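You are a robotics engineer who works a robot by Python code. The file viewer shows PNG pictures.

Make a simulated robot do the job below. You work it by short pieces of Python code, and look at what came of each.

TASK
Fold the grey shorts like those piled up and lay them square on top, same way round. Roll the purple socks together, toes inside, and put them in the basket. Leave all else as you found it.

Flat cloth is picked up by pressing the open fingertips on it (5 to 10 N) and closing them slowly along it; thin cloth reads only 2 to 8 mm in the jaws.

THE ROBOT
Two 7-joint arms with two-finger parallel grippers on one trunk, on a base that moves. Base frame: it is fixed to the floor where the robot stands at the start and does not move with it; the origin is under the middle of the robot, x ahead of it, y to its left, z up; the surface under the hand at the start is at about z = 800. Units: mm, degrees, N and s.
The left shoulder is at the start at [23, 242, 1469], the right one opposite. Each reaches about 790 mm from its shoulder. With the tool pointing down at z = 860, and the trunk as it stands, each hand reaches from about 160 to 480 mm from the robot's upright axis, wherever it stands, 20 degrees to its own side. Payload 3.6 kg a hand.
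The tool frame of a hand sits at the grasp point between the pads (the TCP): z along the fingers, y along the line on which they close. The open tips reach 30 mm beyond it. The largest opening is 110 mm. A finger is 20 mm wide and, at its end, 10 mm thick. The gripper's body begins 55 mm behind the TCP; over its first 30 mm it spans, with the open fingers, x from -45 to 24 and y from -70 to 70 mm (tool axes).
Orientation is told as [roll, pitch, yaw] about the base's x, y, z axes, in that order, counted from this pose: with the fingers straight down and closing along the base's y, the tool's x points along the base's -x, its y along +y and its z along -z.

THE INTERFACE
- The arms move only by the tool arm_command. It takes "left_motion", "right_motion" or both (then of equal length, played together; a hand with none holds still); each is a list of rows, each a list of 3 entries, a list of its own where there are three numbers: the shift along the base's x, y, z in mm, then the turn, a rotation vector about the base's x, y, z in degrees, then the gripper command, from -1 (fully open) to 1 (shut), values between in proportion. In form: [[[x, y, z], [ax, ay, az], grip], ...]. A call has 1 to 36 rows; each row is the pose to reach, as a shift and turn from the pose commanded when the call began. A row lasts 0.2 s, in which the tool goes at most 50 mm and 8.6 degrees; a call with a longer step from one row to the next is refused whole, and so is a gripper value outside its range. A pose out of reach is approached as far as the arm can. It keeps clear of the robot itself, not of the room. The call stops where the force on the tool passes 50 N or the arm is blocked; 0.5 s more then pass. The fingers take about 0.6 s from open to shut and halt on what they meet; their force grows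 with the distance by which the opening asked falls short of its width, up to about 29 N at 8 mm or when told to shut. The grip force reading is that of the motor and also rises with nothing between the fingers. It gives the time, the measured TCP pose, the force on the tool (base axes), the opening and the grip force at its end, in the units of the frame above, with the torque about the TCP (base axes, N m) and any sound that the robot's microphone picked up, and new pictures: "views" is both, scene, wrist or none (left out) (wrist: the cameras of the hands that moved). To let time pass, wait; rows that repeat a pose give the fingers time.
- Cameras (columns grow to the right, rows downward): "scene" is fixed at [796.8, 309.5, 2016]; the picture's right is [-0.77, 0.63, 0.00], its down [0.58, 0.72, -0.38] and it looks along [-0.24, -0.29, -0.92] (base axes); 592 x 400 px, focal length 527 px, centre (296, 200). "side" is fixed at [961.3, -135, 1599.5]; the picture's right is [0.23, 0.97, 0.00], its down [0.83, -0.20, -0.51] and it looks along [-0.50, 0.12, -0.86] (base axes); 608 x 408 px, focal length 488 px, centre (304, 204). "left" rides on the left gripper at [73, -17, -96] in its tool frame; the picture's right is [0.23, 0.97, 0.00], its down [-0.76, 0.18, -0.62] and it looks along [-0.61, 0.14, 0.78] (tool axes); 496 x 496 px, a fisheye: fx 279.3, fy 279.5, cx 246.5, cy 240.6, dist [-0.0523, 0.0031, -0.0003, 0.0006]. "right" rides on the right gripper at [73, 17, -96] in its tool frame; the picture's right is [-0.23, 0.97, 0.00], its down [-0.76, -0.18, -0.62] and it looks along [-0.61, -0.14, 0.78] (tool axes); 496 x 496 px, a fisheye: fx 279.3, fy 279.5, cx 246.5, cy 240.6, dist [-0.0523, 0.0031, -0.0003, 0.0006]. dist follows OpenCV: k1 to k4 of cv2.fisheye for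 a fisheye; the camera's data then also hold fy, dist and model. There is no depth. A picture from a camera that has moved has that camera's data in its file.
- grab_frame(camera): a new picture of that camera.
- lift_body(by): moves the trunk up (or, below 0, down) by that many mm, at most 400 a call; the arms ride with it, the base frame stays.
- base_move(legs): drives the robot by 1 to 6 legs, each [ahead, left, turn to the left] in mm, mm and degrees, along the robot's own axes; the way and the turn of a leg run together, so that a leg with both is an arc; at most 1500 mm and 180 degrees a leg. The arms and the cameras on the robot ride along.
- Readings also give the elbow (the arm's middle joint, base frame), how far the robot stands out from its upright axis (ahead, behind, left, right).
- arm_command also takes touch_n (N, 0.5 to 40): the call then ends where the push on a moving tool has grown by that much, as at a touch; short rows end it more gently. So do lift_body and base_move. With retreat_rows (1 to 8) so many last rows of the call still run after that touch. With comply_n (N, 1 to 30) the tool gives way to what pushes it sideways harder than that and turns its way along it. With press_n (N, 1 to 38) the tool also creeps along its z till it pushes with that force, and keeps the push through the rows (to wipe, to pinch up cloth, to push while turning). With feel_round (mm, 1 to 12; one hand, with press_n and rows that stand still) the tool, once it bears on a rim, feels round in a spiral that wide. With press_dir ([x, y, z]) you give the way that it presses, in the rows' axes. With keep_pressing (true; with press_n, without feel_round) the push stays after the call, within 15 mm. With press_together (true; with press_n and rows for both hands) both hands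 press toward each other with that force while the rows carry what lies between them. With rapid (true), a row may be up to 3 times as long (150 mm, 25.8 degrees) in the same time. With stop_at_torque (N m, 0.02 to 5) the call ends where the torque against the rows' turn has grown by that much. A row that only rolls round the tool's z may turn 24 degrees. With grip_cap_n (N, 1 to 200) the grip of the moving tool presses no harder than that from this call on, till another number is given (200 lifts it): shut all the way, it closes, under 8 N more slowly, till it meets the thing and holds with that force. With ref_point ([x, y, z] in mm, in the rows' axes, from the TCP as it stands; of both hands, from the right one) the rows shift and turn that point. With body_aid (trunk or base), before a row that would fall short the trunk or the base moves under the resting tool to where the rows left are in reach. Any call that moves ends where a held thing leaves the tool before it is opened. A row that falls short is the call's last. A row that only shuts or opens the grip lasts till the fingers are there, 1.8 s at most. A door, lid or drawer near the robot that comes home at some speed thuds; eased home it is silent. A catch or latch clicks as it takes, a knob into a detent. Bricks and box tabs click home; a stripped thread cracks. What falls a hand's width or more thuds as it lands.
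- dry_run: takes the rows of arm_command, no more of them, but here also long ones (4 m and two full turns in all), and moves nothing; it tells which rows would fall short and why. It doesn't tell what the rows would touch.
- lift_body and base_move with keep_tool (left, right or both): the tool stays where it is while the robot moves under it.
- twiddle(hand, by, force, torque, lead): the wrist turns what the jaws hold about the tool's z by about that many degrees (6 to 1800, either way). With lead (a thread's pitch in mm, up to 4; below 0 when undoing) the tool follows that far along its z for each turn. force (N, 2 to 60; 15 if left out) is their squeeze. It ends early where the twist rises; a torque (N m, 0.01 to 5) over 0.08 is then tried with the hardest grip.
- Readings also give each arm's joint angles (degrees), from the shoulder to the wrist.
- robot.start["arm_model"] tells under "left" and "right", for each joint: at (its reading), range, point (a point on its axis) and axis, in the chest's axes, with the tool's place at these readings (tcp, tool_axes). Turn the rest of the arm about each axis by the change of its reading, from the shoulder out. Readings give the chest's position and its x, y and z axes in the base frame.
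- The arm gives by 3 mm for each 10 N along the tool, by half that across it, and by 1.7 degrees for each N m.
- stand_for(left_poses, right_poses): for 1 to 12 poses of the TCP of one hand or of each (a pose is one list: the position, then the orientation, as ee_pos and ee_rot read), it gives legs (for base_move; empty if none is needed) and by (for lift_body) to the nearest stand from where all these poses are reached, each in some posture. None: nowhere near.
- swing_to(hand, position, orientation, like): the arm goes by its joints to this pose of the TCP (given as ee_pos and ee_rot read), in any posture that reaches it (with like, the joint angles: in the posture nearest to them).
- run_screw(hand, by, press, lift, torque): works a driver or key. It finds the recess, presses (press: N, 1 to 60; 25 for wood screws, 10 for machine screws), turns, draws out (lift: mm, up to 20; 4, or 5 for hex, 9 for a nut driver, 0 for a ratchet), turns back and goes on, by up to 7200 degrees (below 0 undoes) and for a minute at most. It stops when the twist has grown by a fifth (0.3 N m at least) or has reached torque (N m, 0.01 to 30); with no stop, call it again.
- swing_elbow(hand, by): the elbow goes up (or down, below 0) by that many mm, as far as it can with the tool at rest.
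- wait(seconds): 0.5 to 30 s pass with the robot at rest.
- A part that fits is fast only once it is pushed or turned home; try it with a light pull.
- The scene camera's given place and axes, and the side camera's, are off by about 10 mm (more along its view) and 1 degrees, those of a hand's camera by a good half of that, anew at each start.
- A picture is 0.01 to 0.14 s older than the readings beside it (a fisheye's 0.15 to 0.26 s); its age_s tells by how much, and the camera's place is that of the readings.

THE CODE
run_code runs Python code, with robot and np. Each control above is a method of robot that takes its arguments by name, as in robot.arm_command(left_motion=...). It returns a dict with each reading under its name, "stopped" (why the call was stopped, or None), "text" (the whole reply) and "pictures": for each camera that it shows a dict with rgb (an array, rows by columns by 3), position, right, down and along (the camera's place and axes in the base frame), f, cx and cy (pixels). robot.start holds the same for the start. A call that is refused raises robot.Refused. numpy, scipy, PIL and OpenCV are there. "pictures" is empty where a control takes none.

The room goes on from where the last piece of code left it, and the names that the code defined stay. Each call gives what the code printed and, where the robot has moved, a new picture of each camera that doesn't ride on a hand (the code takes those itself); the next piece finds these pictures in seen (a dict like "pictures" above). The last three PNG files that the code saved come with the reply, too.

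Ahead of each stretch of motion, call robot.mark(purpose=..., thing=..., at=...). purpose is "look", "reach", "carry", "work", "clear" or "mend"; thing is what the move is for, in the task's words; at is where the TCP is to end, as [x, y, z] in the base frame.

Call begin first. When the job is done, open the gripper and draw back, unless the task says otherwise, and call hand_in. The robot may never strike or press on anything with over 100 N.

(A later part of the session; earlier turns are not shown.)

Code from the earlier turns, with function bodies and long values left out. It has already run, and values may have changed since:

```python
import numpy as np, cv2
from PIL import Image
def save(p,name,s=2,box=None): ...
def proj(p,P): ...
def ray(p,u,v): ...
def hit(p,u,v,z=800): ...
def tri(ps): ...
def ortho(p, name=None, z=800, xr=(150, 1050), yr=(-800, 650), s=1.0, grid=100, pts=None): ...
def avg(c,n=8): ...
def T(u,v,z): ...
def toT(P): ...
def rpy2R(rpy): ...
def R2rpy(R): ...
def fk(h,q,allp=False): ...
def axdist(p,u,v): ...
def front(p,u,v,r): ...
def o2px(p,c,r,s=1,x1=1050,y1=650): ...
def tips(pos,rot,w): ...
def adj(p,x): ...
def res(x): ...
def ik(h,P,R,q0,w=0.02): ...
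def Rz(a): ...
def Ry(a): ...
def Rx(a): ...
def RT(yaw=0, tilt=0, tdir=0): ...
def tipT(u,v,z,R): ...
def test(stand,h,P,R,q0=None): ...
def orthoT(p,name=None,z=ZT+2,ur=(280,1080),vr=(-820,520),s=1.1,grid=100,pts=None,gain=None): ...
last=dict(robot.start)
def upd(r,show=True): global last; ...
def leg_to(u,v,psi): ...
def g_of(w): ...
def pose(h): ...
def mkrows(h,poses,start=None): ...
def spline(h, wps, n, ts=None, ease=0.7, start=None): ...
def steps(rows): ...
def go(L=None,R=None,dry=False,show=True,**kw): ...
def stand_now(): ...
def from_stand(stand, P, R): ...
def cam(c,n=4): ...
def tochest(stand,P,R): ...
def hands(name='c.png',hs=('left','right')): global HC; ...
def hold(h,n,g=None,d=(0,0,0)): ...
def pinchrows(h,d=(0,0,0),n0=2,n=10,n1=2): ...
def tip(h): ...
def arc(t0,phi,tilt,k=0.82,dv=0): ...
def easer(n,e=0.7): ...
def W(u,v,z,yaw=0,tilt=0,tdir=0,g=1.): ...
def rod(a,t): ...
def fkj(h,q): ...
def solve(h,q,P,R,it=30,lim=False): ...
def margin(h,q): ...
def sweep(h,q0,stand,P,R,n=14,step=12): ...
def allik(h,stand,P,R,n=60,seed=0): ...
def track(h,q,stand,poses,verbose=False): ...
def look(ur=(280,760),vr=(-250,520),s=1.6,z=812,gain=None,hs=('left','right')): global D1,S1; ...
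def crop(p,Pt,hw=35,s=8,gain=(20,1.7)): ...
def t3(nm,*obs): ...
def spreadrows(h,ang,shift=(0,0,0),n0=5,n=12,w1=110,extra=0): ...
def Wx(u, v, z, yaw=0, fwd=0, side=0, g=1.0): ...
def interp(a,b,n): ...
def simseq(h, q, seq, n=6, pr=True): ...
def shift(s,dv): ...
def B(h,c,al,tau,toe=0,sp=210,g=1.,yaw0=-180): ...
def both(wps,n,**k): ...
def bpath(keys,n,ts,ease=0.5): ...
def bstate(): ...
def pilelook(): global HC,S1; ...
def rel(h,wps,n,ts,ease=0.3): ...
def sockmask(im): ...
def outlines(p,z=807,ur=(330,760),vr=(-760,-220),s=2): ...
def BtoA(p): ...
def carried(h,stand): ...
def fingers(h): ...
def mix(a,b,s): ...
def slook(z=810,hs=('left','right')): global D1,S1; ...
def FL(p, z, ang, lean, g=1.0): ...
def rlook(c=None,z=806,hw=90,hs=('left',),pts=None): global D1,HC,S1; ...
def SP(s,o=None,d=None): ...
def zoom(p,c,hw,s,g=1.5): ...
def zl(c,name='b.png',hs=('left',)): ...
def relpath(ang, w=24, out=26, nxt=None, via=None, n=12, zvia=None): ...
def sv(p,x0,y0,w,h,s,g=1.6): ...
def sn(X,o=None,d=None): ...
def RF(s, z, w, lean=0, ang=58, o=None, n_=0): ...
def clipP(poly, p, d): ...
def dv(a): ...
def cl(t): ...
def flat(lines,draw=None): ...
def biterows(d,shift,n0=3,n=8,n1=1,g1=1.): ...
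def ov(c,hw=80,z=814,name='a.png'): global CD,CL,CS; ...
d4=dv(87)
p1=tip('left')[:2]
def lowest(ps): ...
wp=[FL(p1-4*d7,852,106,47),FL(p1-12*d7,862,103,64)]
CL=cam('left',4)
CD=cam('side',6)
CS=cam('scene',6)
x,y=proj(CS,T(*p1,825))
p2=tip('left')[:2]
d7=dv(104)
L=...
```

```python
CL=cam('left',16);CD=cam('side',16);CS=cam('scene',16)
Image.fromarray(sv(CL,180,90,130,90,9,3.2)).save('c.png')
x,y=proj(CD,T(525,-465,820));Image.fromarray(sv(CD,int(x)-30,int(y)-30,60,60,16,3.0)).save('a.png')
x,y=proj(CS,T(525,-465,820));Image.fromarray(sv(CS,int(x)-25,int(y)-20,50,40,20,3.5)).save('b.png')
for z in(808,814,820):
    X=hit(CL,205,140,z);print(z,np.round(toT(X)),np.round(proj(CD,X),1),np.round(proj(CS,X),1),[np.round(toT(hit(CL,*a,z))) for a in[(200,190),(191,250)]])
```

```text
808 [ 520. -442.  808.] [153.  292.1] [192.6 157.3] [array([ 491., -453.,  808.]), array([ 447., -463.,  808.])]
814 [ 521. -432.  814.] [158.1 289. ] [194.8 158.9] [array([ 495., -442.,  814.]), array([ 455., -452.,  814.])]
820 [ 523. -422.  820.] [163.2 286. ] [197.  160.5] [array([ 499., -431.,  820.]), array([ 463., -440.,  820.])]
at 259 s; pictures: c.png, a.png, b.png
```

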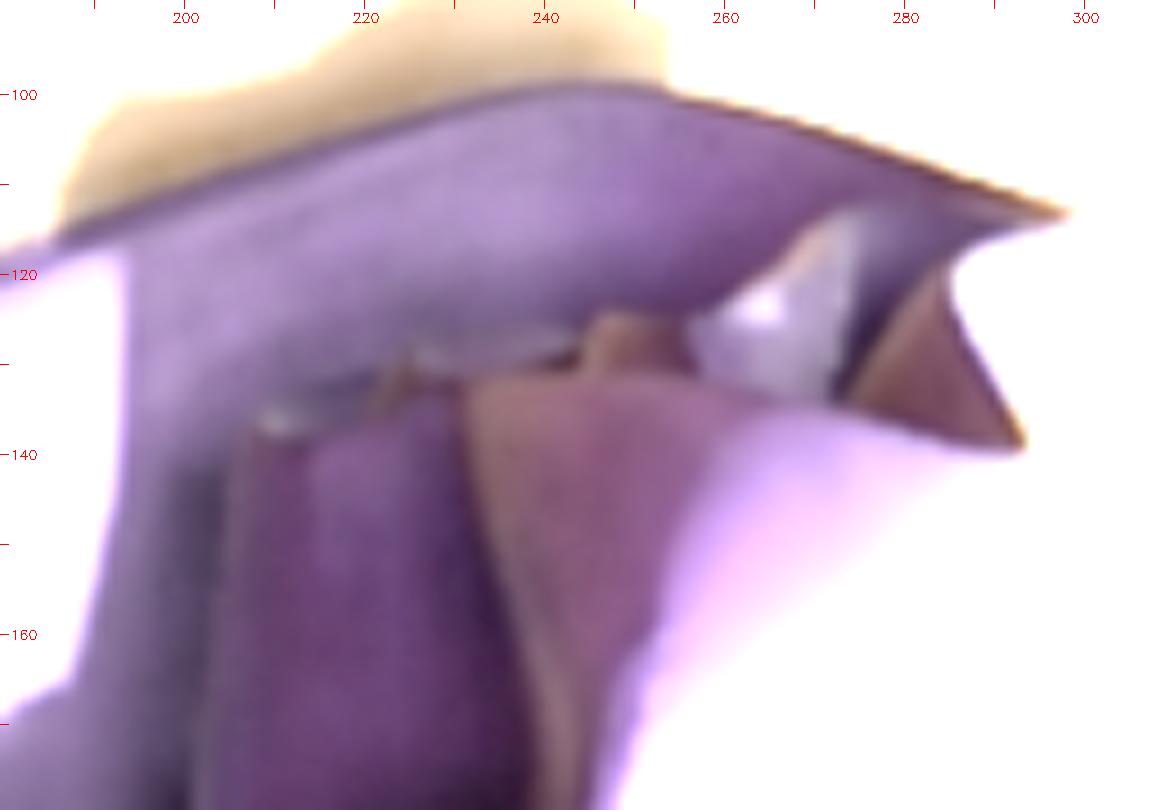

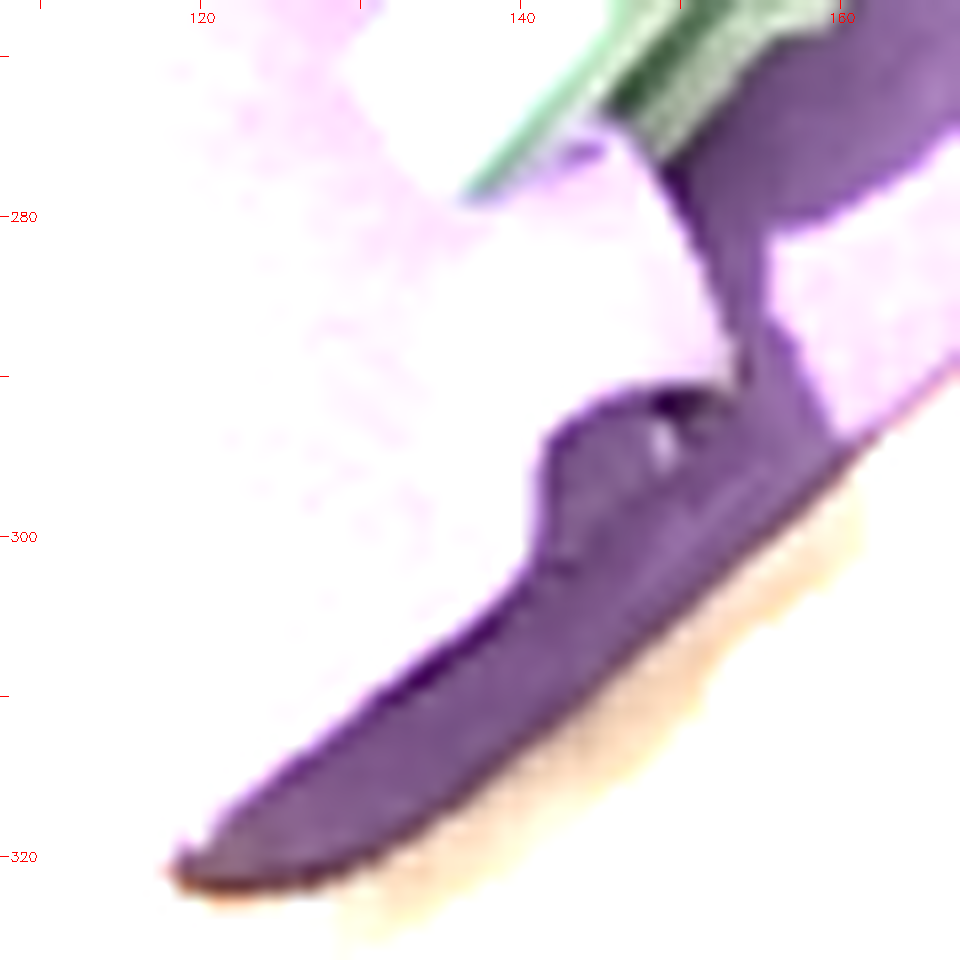

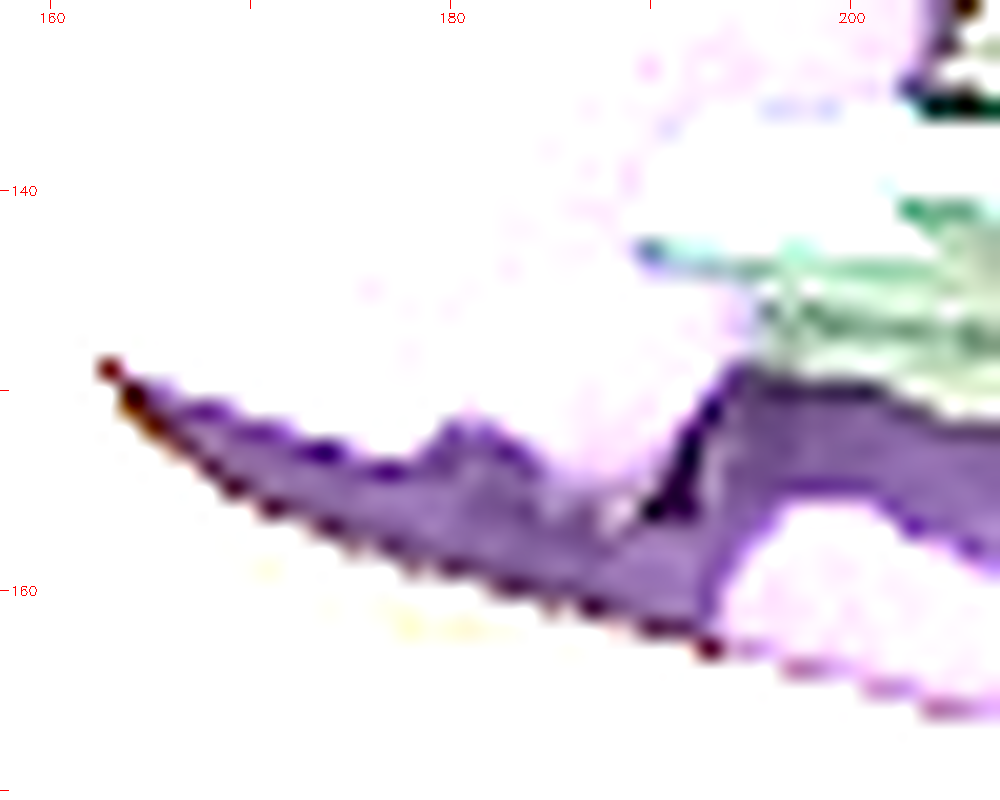

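```python
for nm,a in [('N1 tip',(273,113)),('N1 base',(260,126)),('inner N3',(247,125)),('upper N2',(225,129)),('N2',(208,138)),('loop front',(232,133)),('loop top',(293,139)),('valley',(285,118)),('nose',(299,113))]:
    print(nm,[np.round(toT(hit(CL,*a,z))).astype(int).tolist() for z in(808,816,824,832,840)])
```

```text
N1 tip [[547, -522, 808], [546, -500, 816], [545, -477, 824], [544, -455, 832], [543, -432, 840]]
N1 base [[534, -507, 808], [534, -486, 816], [535, -465, 824], [535, -444, 832], [536, -424, 840]]
inner N3 [[532, -485, 808], [533, -467, 816], [533, -448, 824], [534, -430, 832], [535, -412, 840]]
upper N2 [[527, -459, 808], [528, -443, 816], [529, -428, 824], [531, -413, 832], [532, -397, 840]]
N2 [[521, -444, 808], [523, -430, 816], [525, -417, 824], [527, -403, 832], [529, -389, 840]]
loop front [[525, -469, 808], [527, -452, 816], [528, -436, 824], [530, -419, 832], [531, -403, 840]]
loop top [[532, -609, 808], [532, -577, 816], [533, -544, 824], [534, -512, 832], [534, -480, 840]]
valley [[548, -556, 808], [547, -529, 816], [545, -503, 824], [544, -477, 832], [543, -451, 840]]
nose [[559, -593, 808], [557, -563, 816], [554, -532, 824], [552, -502, 832], [550, -471, 840]]
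at 259 s; pictures: none, as the robot has not moved
```

```python
pb=np.array([494.4,-530.9])
wp=[FL(pb+62*d4,847,102,47),FL(pb+42*d4,851,94,24),FL(pb+18*d4,845,81,4),FL(pb+2*d4,830,70,-9),FL(pb-4*d4,817,68,-14)]
L=spline('left',wp,18,ts=[.22,.46,.7,.88,1],ease=.45)
go(L,dry=True);print([round(lowest(x)) for x in L])
robot.mark(purpose='mend',thing='purple socks',at=[float(x) for x in wp[-1][0]])
go(L)
print(tip('left'));ov(pb+10*d4,z=814)
```

```text
{'left_motion': (np.float64(9.9), np.float64(7.2))} every row is in reach
[819, 827, 836, 846, 857, 870, 884, 896, 905, 912, 919, 925, 925, 914, 904, 896, 888, 883]
t 262.9 stopped: None
  left T [ 491.7 -541.7  845.9] rot [-13.8, 0.0, 171.1] F [-0.3, 0.0, 1.5] w 4.2 gf 28.9 q [65, 18, -86, 93, 98, -123, -65] elb [ 473. -296. 1065.]
  right T [ 334.6 -880.4  914.8] rot [-0.3, -0.1, 146.2] F [-0.1, 0.0, 0.1] w 62.4 gf 0.1 q [97, 61, -114, 119, 102, -82, -70] elb [  111. -1032.  1212.]
  base [  62. -476.] -20.3 chest z 1224.7
  NOTE ["left joints allow a turn about the tool's z of: [110.0, -240.0]"]
[ 494.38975154 -535.10995815  816.7659716 ]
at 265 s; pictures: scene, side, a.png, c.png
```

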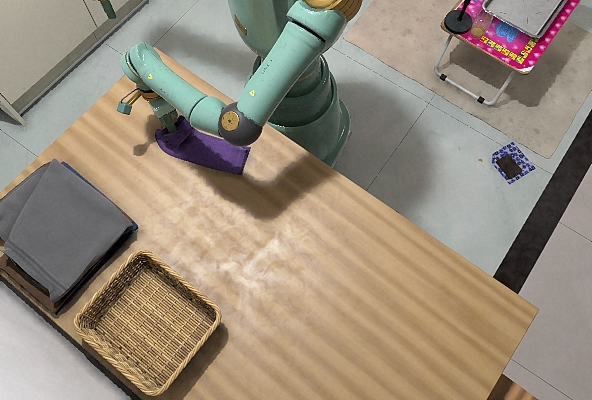

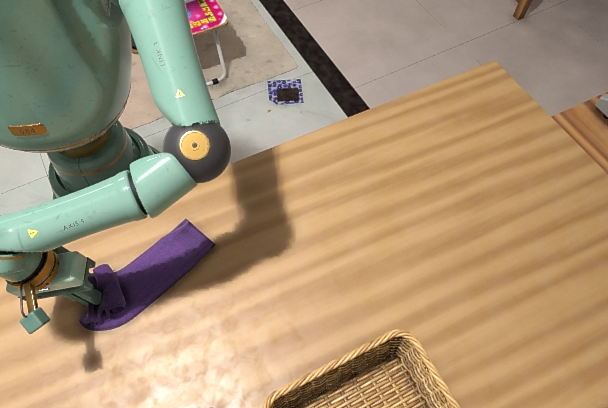

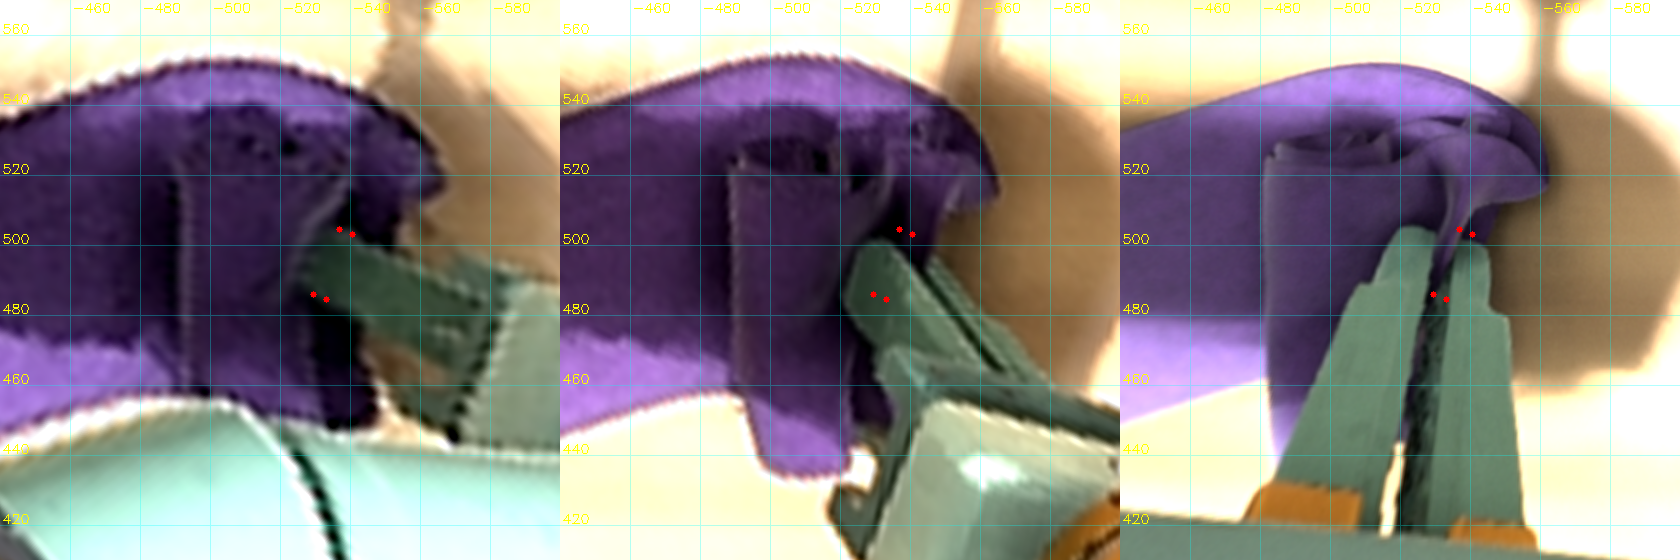

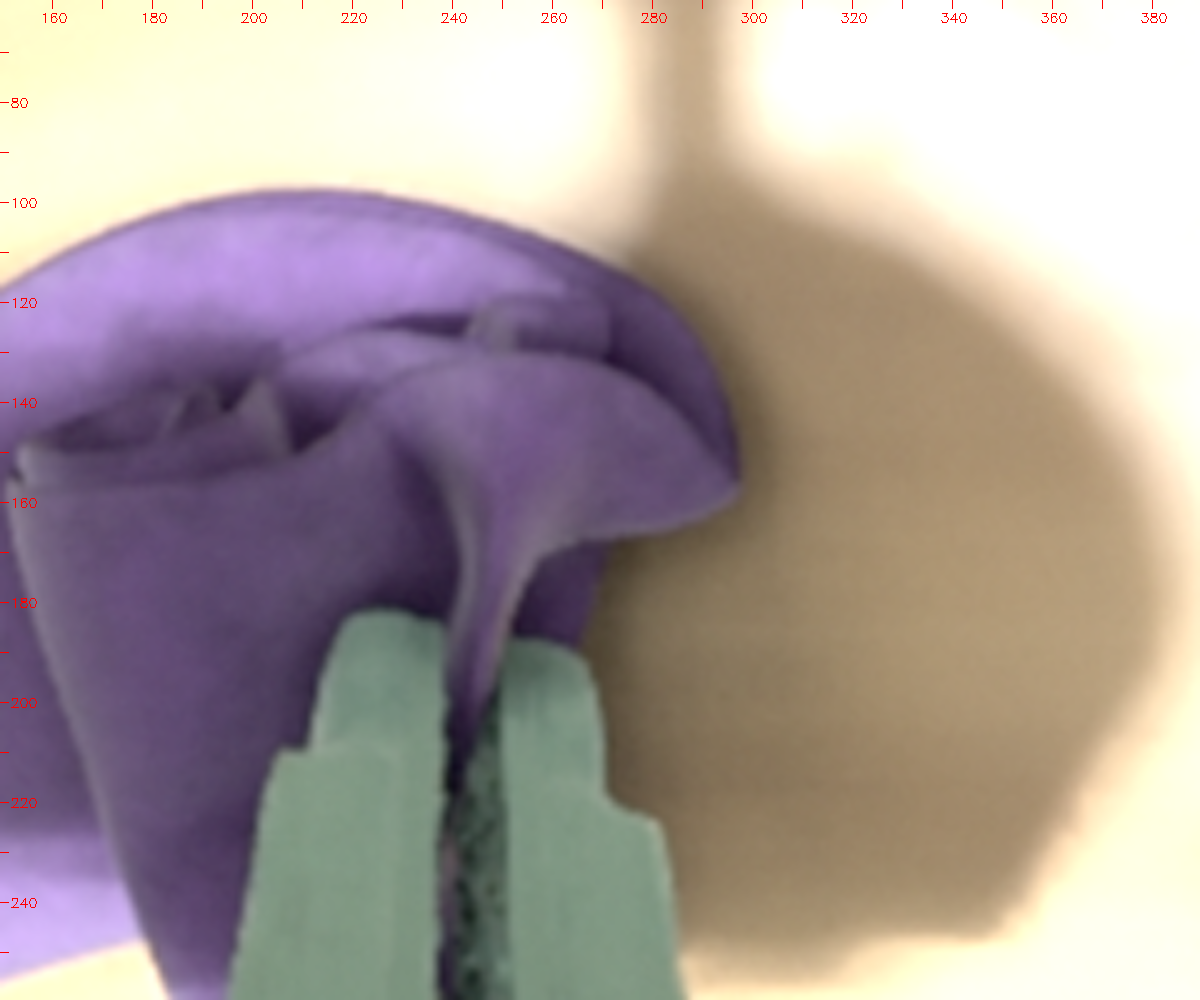

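```python
print(last['t'],tip('left'),last['left_grip_width'])
def FF(p,z,w,lean,ang):
    # pose with the front finger's inner tip corner at p,z
    a=np.radians(lean);return FL(np.array(p)-dv(ang)*w/2*np.cos(a),z+w/2*np.sin(a),ang,lean,g_of(w))
pf=tip('left')[:2]+2*dv(68)
L=[FF(pf,818,w,l,68) for w,l in[(10,-14),(20,-13),(30,-12),(40,-11)]]
L+=[FF(pf+s*dv(78),z,w,l,a) for s,z,w,l,a in[(0,823,46,-11,69),(3,832,50,-11,72),(10,840,54,-11,75),(16,843,56,-11,77)]]
robot.mark(purpose='mend',thing='purple socks',at=[float(x) for x in L[-1][0]])
go(L)
print(tip('left'));ov(pb+10*d4,z=816);zl((*(pb+10*d4),818),hs=('left','right'))
```

```text
262.9 [ 494.38975154 -535.10995815  816.7659716 ] 4.2
t 266.5 stopped: None
  left T [ 490.6 -549.9  867.1] rot [-11.4, 0.2, -180.0] F [-0.6, 0.0, 0.0] w 54.1 gf 0.0 q [67, 18, -84, 94, 103, -124, -55] elb [ 478. -297. 1075.]
  right T [ 334.6 -880.3  914.8] rot [-0.3, -0.1, 146.2] F [-0.2, -0.2, 0.0] w 62.4 gf 0.1 q [97, 61, -114, 119, 102, -82, -70] elb [  111. -1032.  1212.]
  base [  62. -476.] -20.3 chest z 1225.0
  NOTE ["left joints allow a turn about the tool's z of: [120.0, -230.0]"]
[ 492.07366634 -544.16067483  837.69204393]
at 267 s; pictures: scene, side, a.png, c.png, b.png
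```

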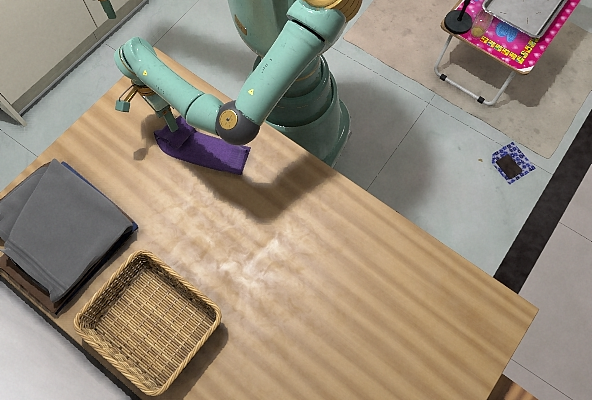

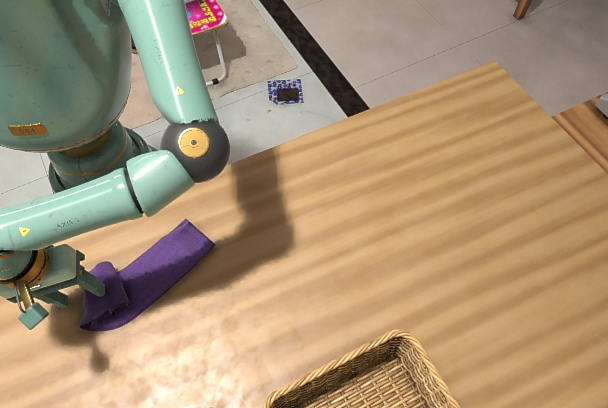

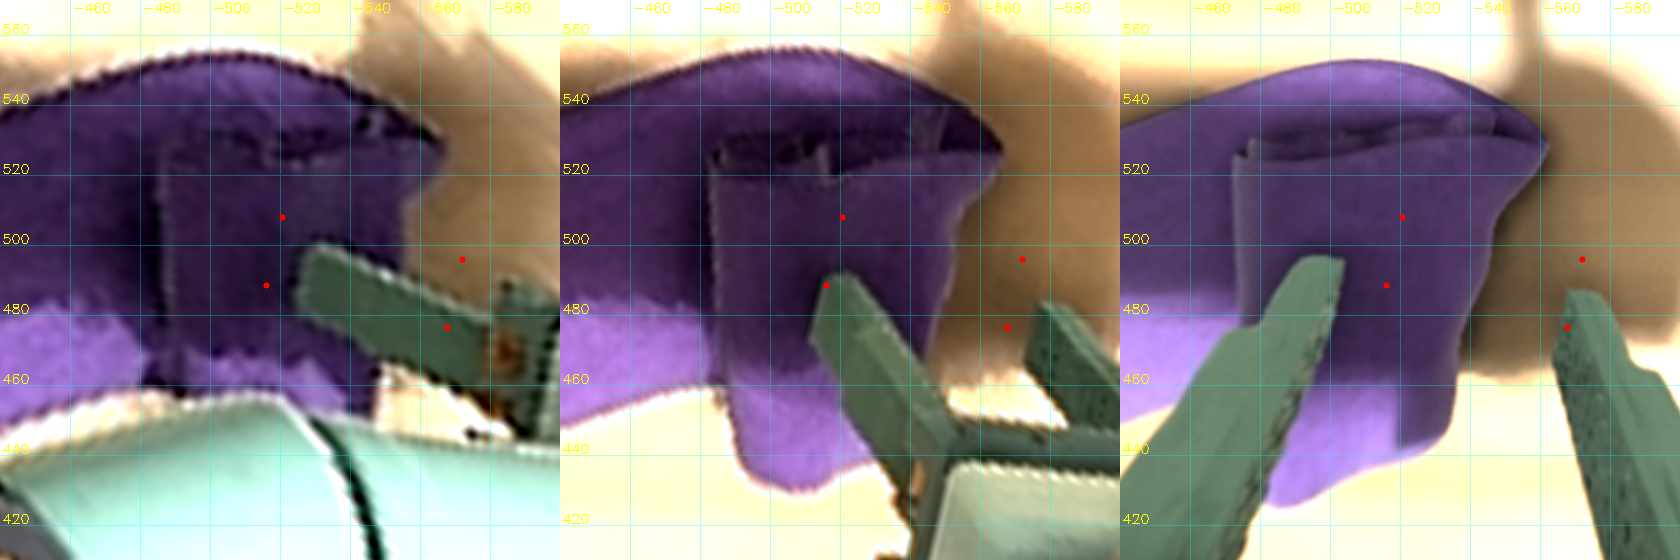

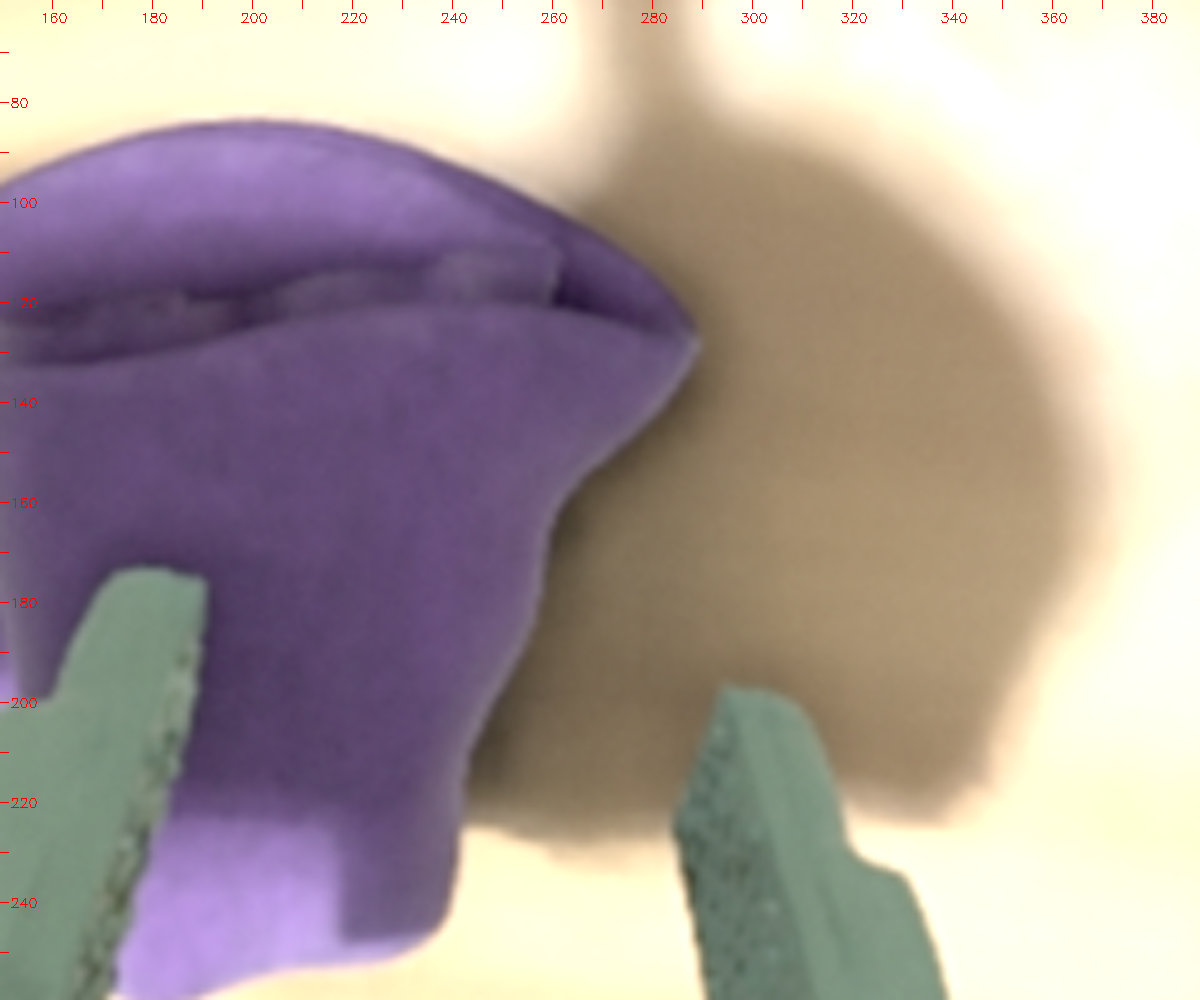

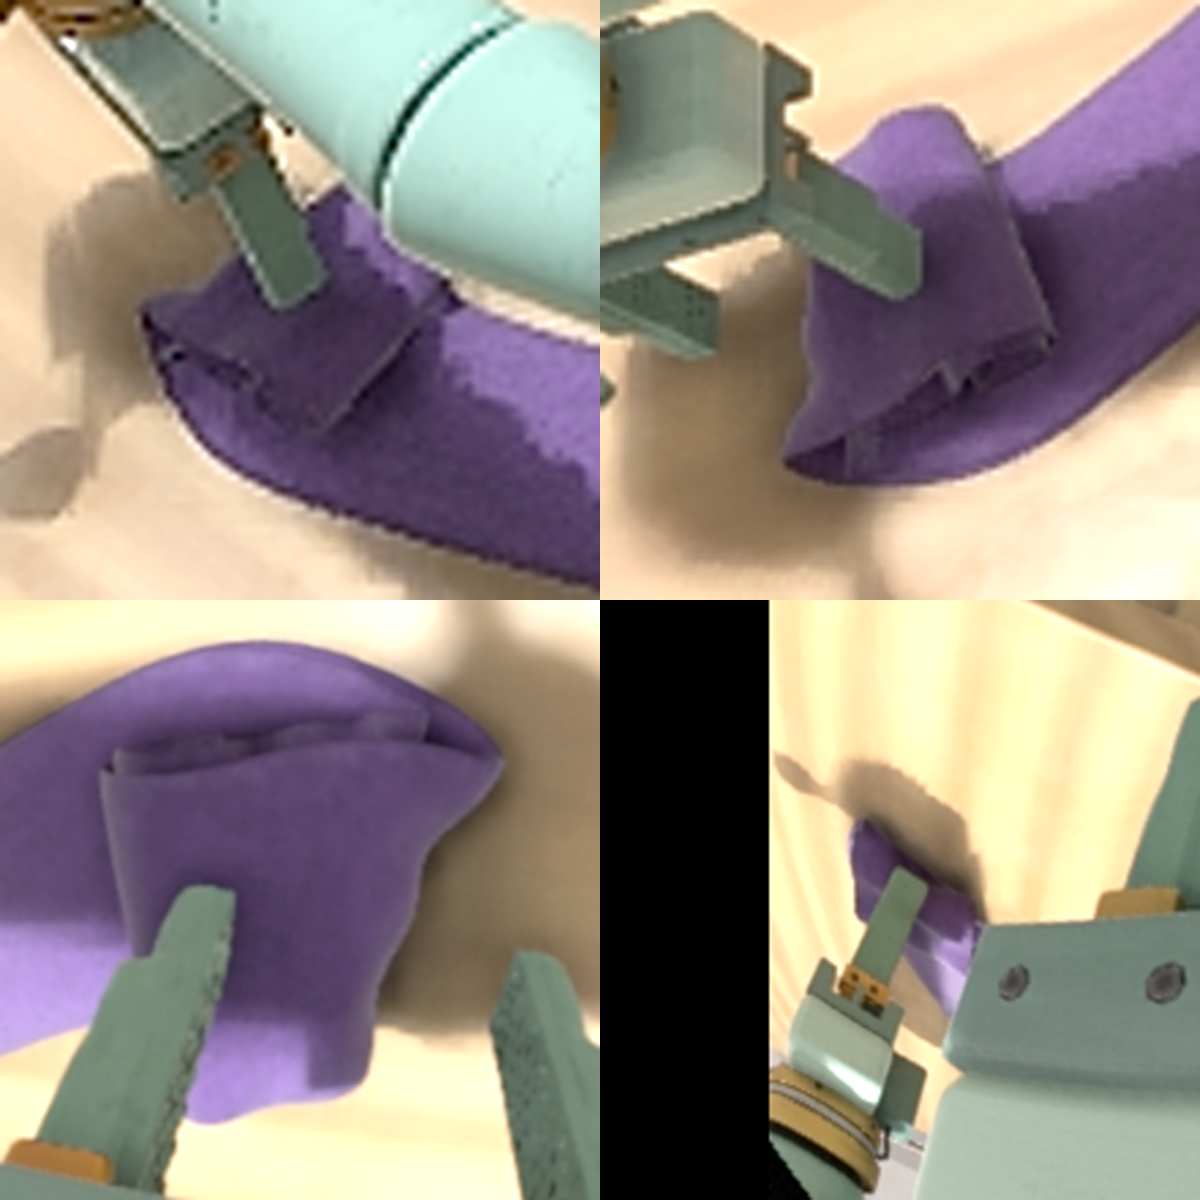

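```python
def scoop(pf,ang,steps_):
    # front finger's inner corner stays over pf; the rear finger runs along the table
    return [RF(-w*np.cos(np.radians(l)),802+7*np.sin(np.radians(-l))+dz,w,l,ang=ang,o=np.array(pf)) for w,l,dz in steps_]
pf=np.array([489.,-511.]);A4=82
st0=scoop(pf,A4,[(52,-15,1)])[0]
robot.mark(purpose='reach',thing='purple socks',at=[float(x) for x in st0[0]])
go(spline('left',[(st0[0]+T(0,0,16),st0[1],st0[2]),st0],6))
print(tip('left'));ov(pb+10*d4,z=816)
L=scoop(pf,A4,[(52,-15,1)]*3+[(47,-16.5,1),(42,-18,1),(37,-19.5,1),(32,-21,1),(27,-23,1),(22,-25,1),(17,-27,1)])
L+=[(L[-1][0],L[-1][1],g) for g in(g_of(11),g_of(5),1.,1.)]
go(L,dry=True)
```

```text
t 268.1 stopped: None
  left T [ 485.2 -543.7  840.4] rot [-15.0, -0.4, -174.7] F [-0.2, 0.0, 1.2] w 51.2 gf 0.6 q [66, 17, -86, 90, 103, -124, -51] elb [ 472. -306. 1066.]
  right T [ 334.6 -880.4  914.8] rot [-0.3, -0.1, 146.2] F [-0.2, -0.2, -0.1] w 62.4 gf 0.1 q [97, 61, -114, 119, 102, -82, -70] elb [  111. -1032.  1212.]
  base [  62. -476.] -20.3 chest z 1225.0
  NOTE ["left joints allow a turn about the tool's z of: [120.0, -230.0]"]
[ 486.04533629 -535.99897709  811.42293138]
{'left_motion': (np.float64(1.8), np.float64(2.0))} every row is in reach
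at 268 s; pictures: scene, side, a.png, c.png
```

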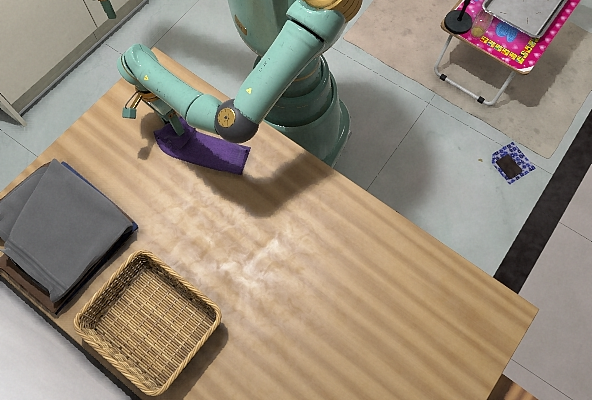

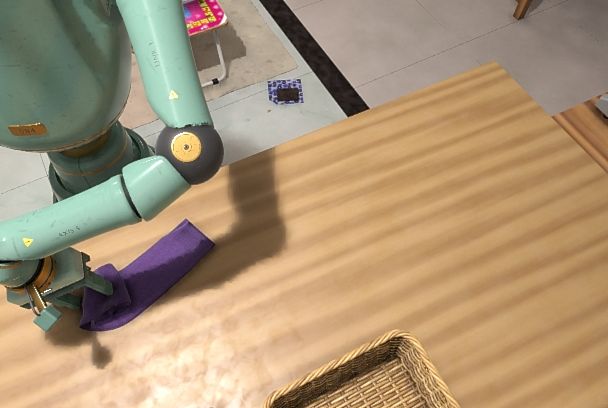

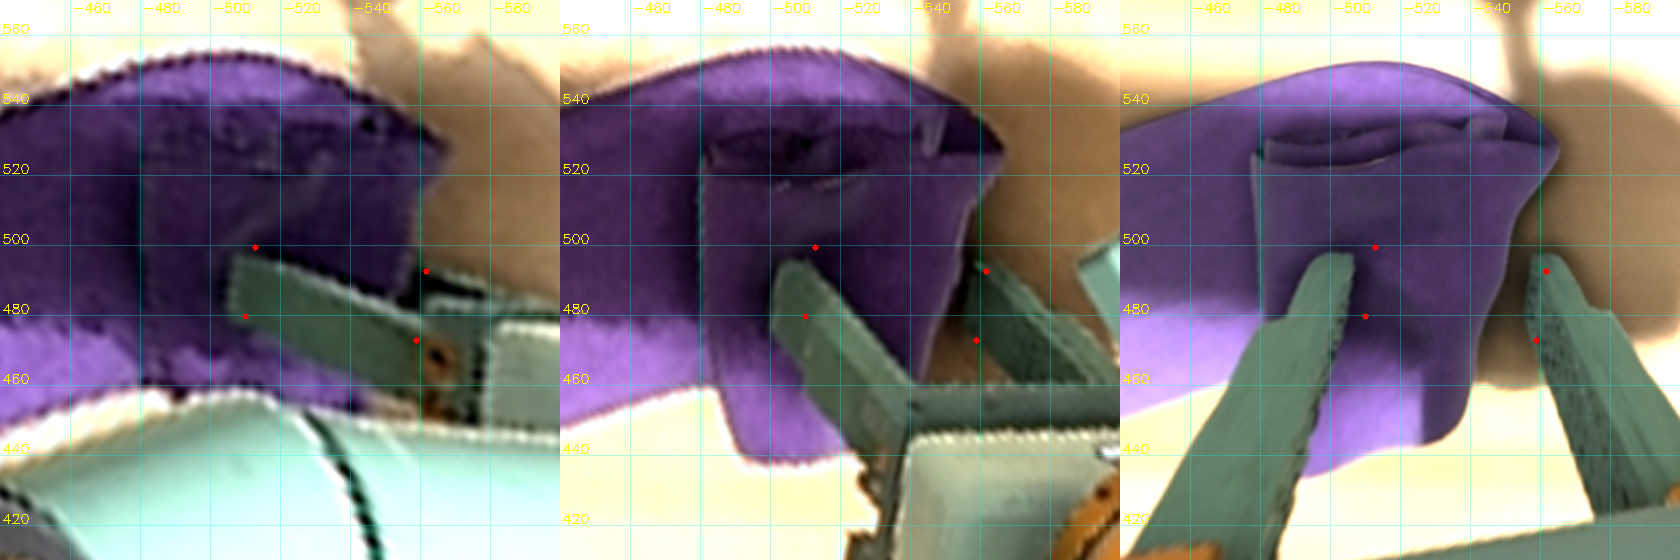

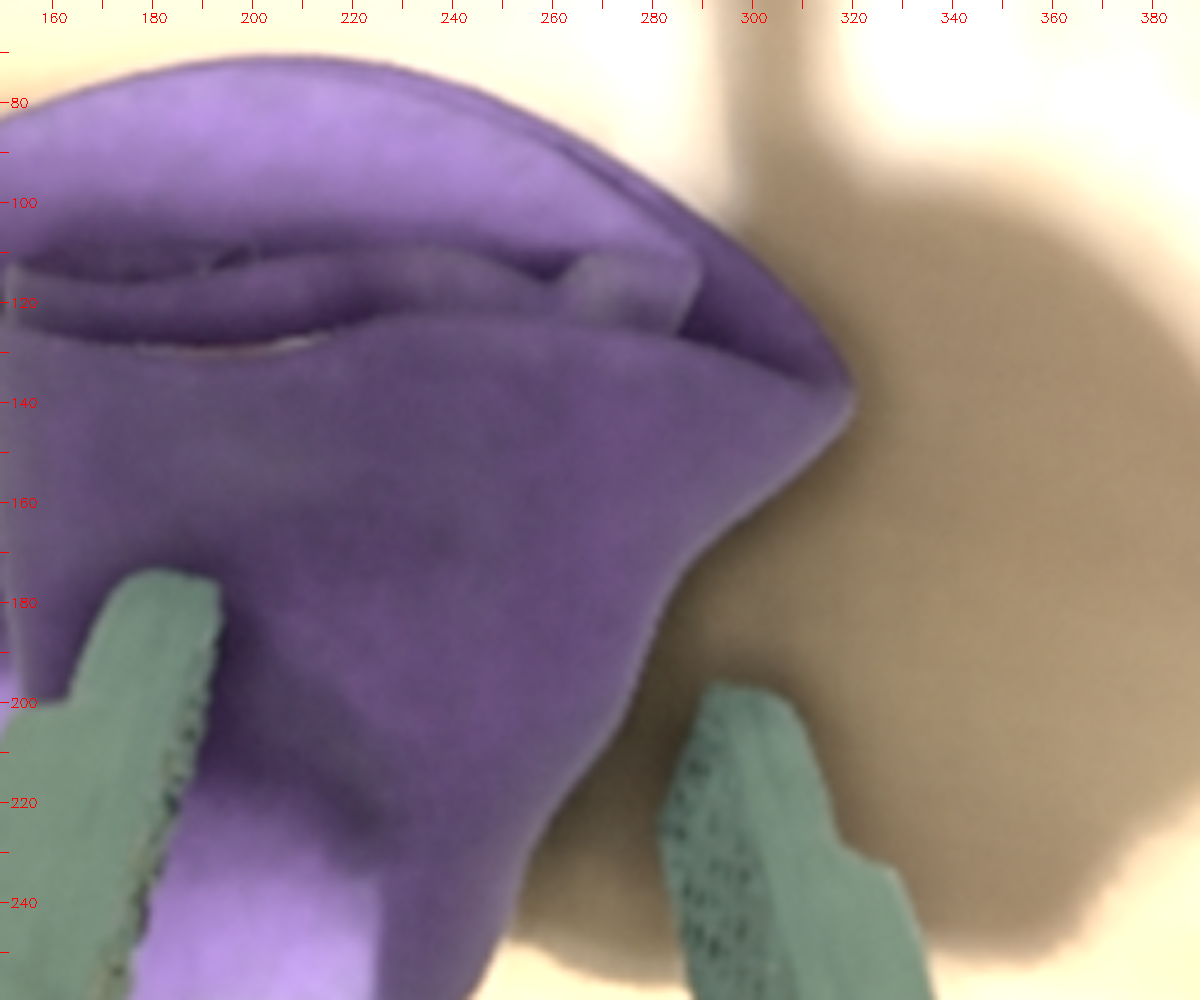

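```python
go(L,press_n=6,press_dir=[0,0,-1])
print(tip('left'));ov(pb+20*d4,z=816);zl((*(pb+20*d4),818),hs=('left','right'))
```

```text
t 276.3 stopped: None
  left T [ 485.5 -533.1  836. ] rot [-27.0, 0.1, -175.3] F [-0.4, -1.4, 6.4] w 9.0 gf 13.7 q [70, 11, -95, 83, 111, -132, -44] elb [ 474. -338. 1079.]
  right T [ 334.2 -880.6  914.9] rot [-0.4, -0.1, 146.2] F [-0.1, -0.1, 0.0] w 62.4 gf 0.1 q [97, 61, -114, 119, 102, -82, -70] elb [  111. -1032.  1212.]
  base [  62. -476.] -20.3 chest z 1225.0
  NOTE ["left joints allow a turn about the tool's z of: [140.0, -240.0]"]
[ 487.53957848 -519.64705502  809.26984499]
at 276 s; pictures: scene, side, a.png, c.png, b.png
```

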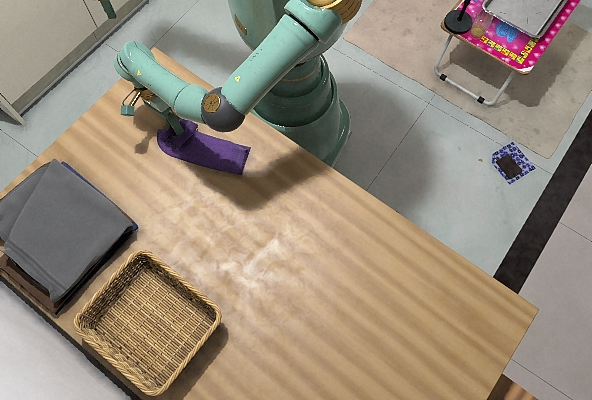

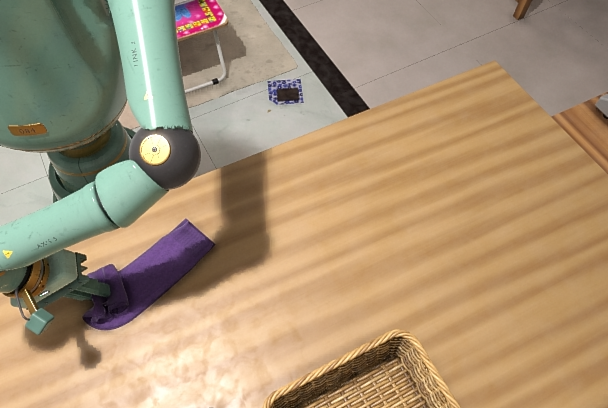

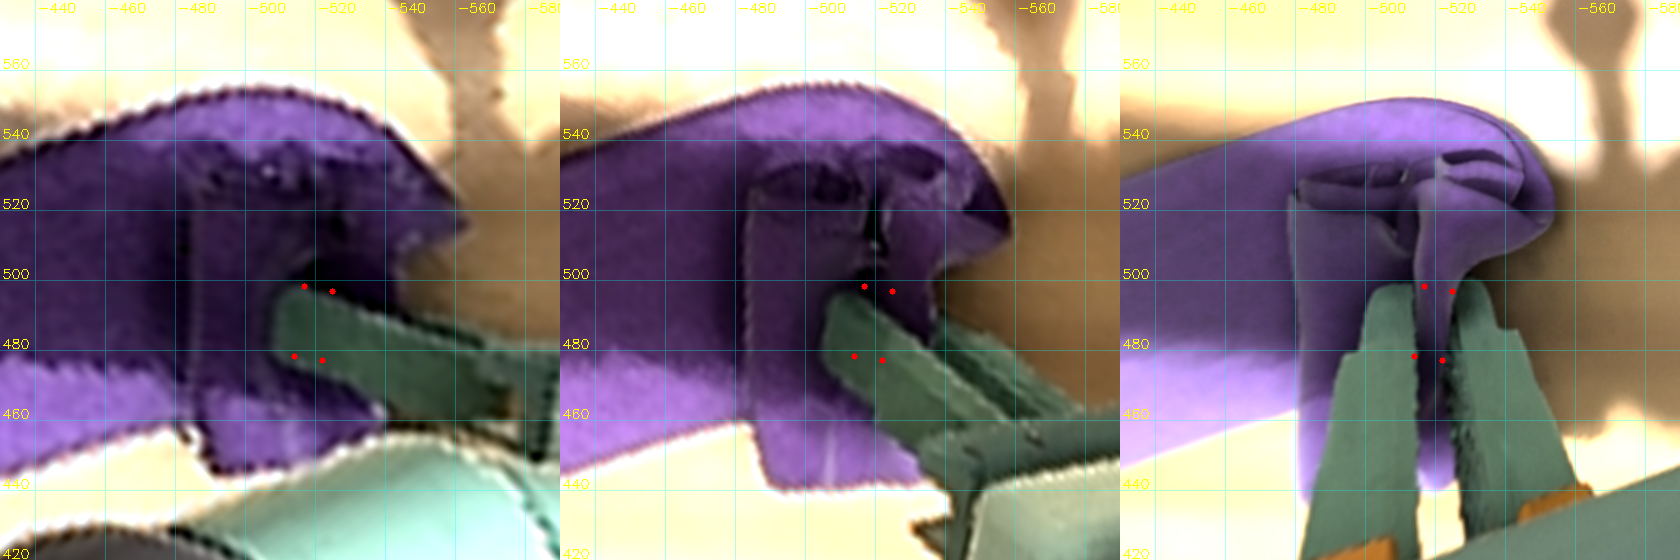

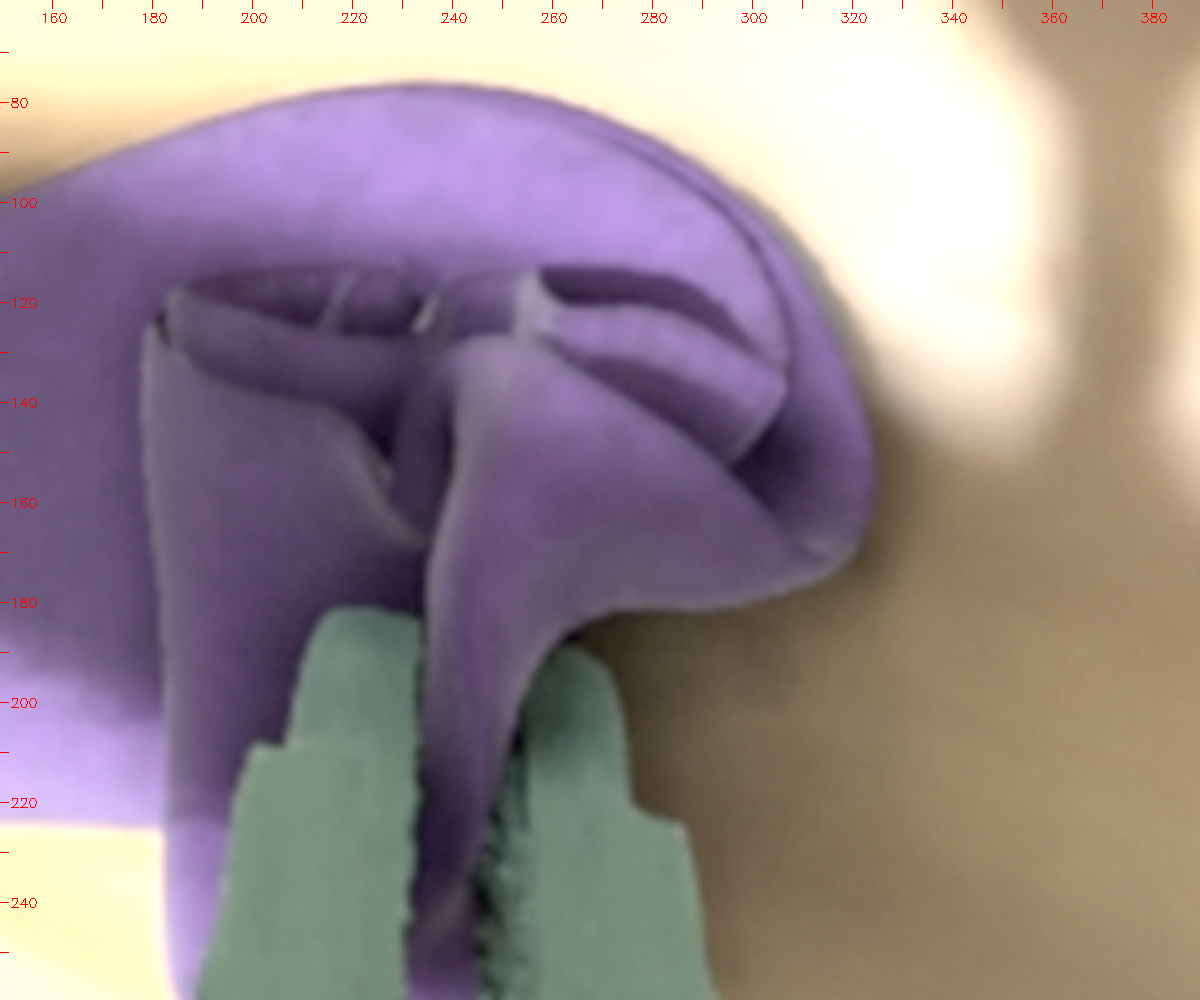

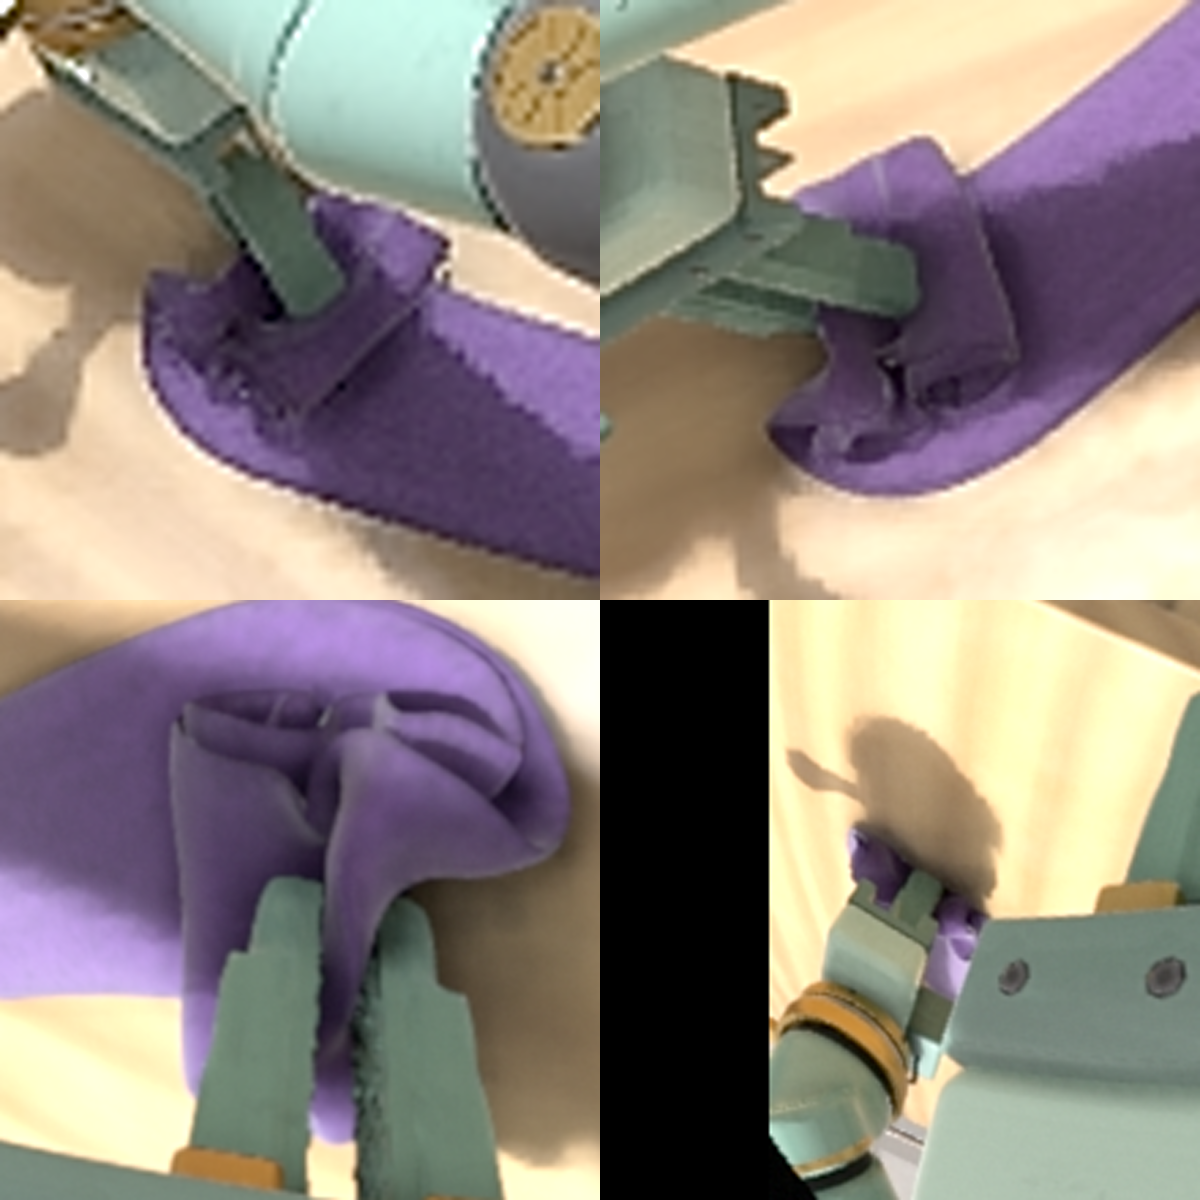

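```python
print(last['t'],tip('left'),last['left_grip_width'])
p0=tip('left')[:2];d4=dv(90)
wp=[FL(p0+3*d4,827,83,-17),FL(p0+14*d4,846,87,4),FL(p0+33*d4,852,93,30),FL(p0+52*d4,844,98,50),FL(p0+62*d4,835,99,52)]
L=spline('left',wp,17,ts=[.16,.38,.64,.87,1],ease=.45)
go(L,dry=True);print([round(lowest(x)) for x in L])
robot.mark(purpose='work',thing='purple socks',at=[float(x) for x in wp[-1][0]])
go(L)
print(tip('left'));ov(p0+55*d4,z=818);zl((*(p0+55*d4),820),hs=('left','right'))
```

```text
276.3 [ 487.53957848 -519.64705502  809.26984499] 9.0
{'left_motion': (np.float64(9.7), np.float64(7.6))} every row is in reach
[861, 871, 882, 895, 911, 926, 925, 916, 906, 895, 884, 869, 855, 845, 840, 835, 832]
t 280.2 stopped: None
  left T [ 483.7 -433.   851.9] rot [52.2, -0.3, -157.7] F [0.0, -1.2, 0.8] w 7.7 gf 10.5 q [20, 64, -52, 118, 78, -27, -112] elb [ 345.  -39. 1071.]
  right T [ 334.5 -880.3  914.9] rot [-0.3, -0.1, 146.2] F [-0.2, -0.2, -0.1] w 62.4 gf 0.0 q [97, 61, -114, 119, 102, -82, -70] elb [  111. -1032.  1212.]
  base [  62. -476.] -20.3 chest z 1224.7
  NOTE ["left joints allow a turn about the tool's z of: [220.0, -290.0]"]
[ 487.44153645 -456.42560127  833.51304044]
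at 283 s; pictures: scene, side, a.png, c.png, b.png
```

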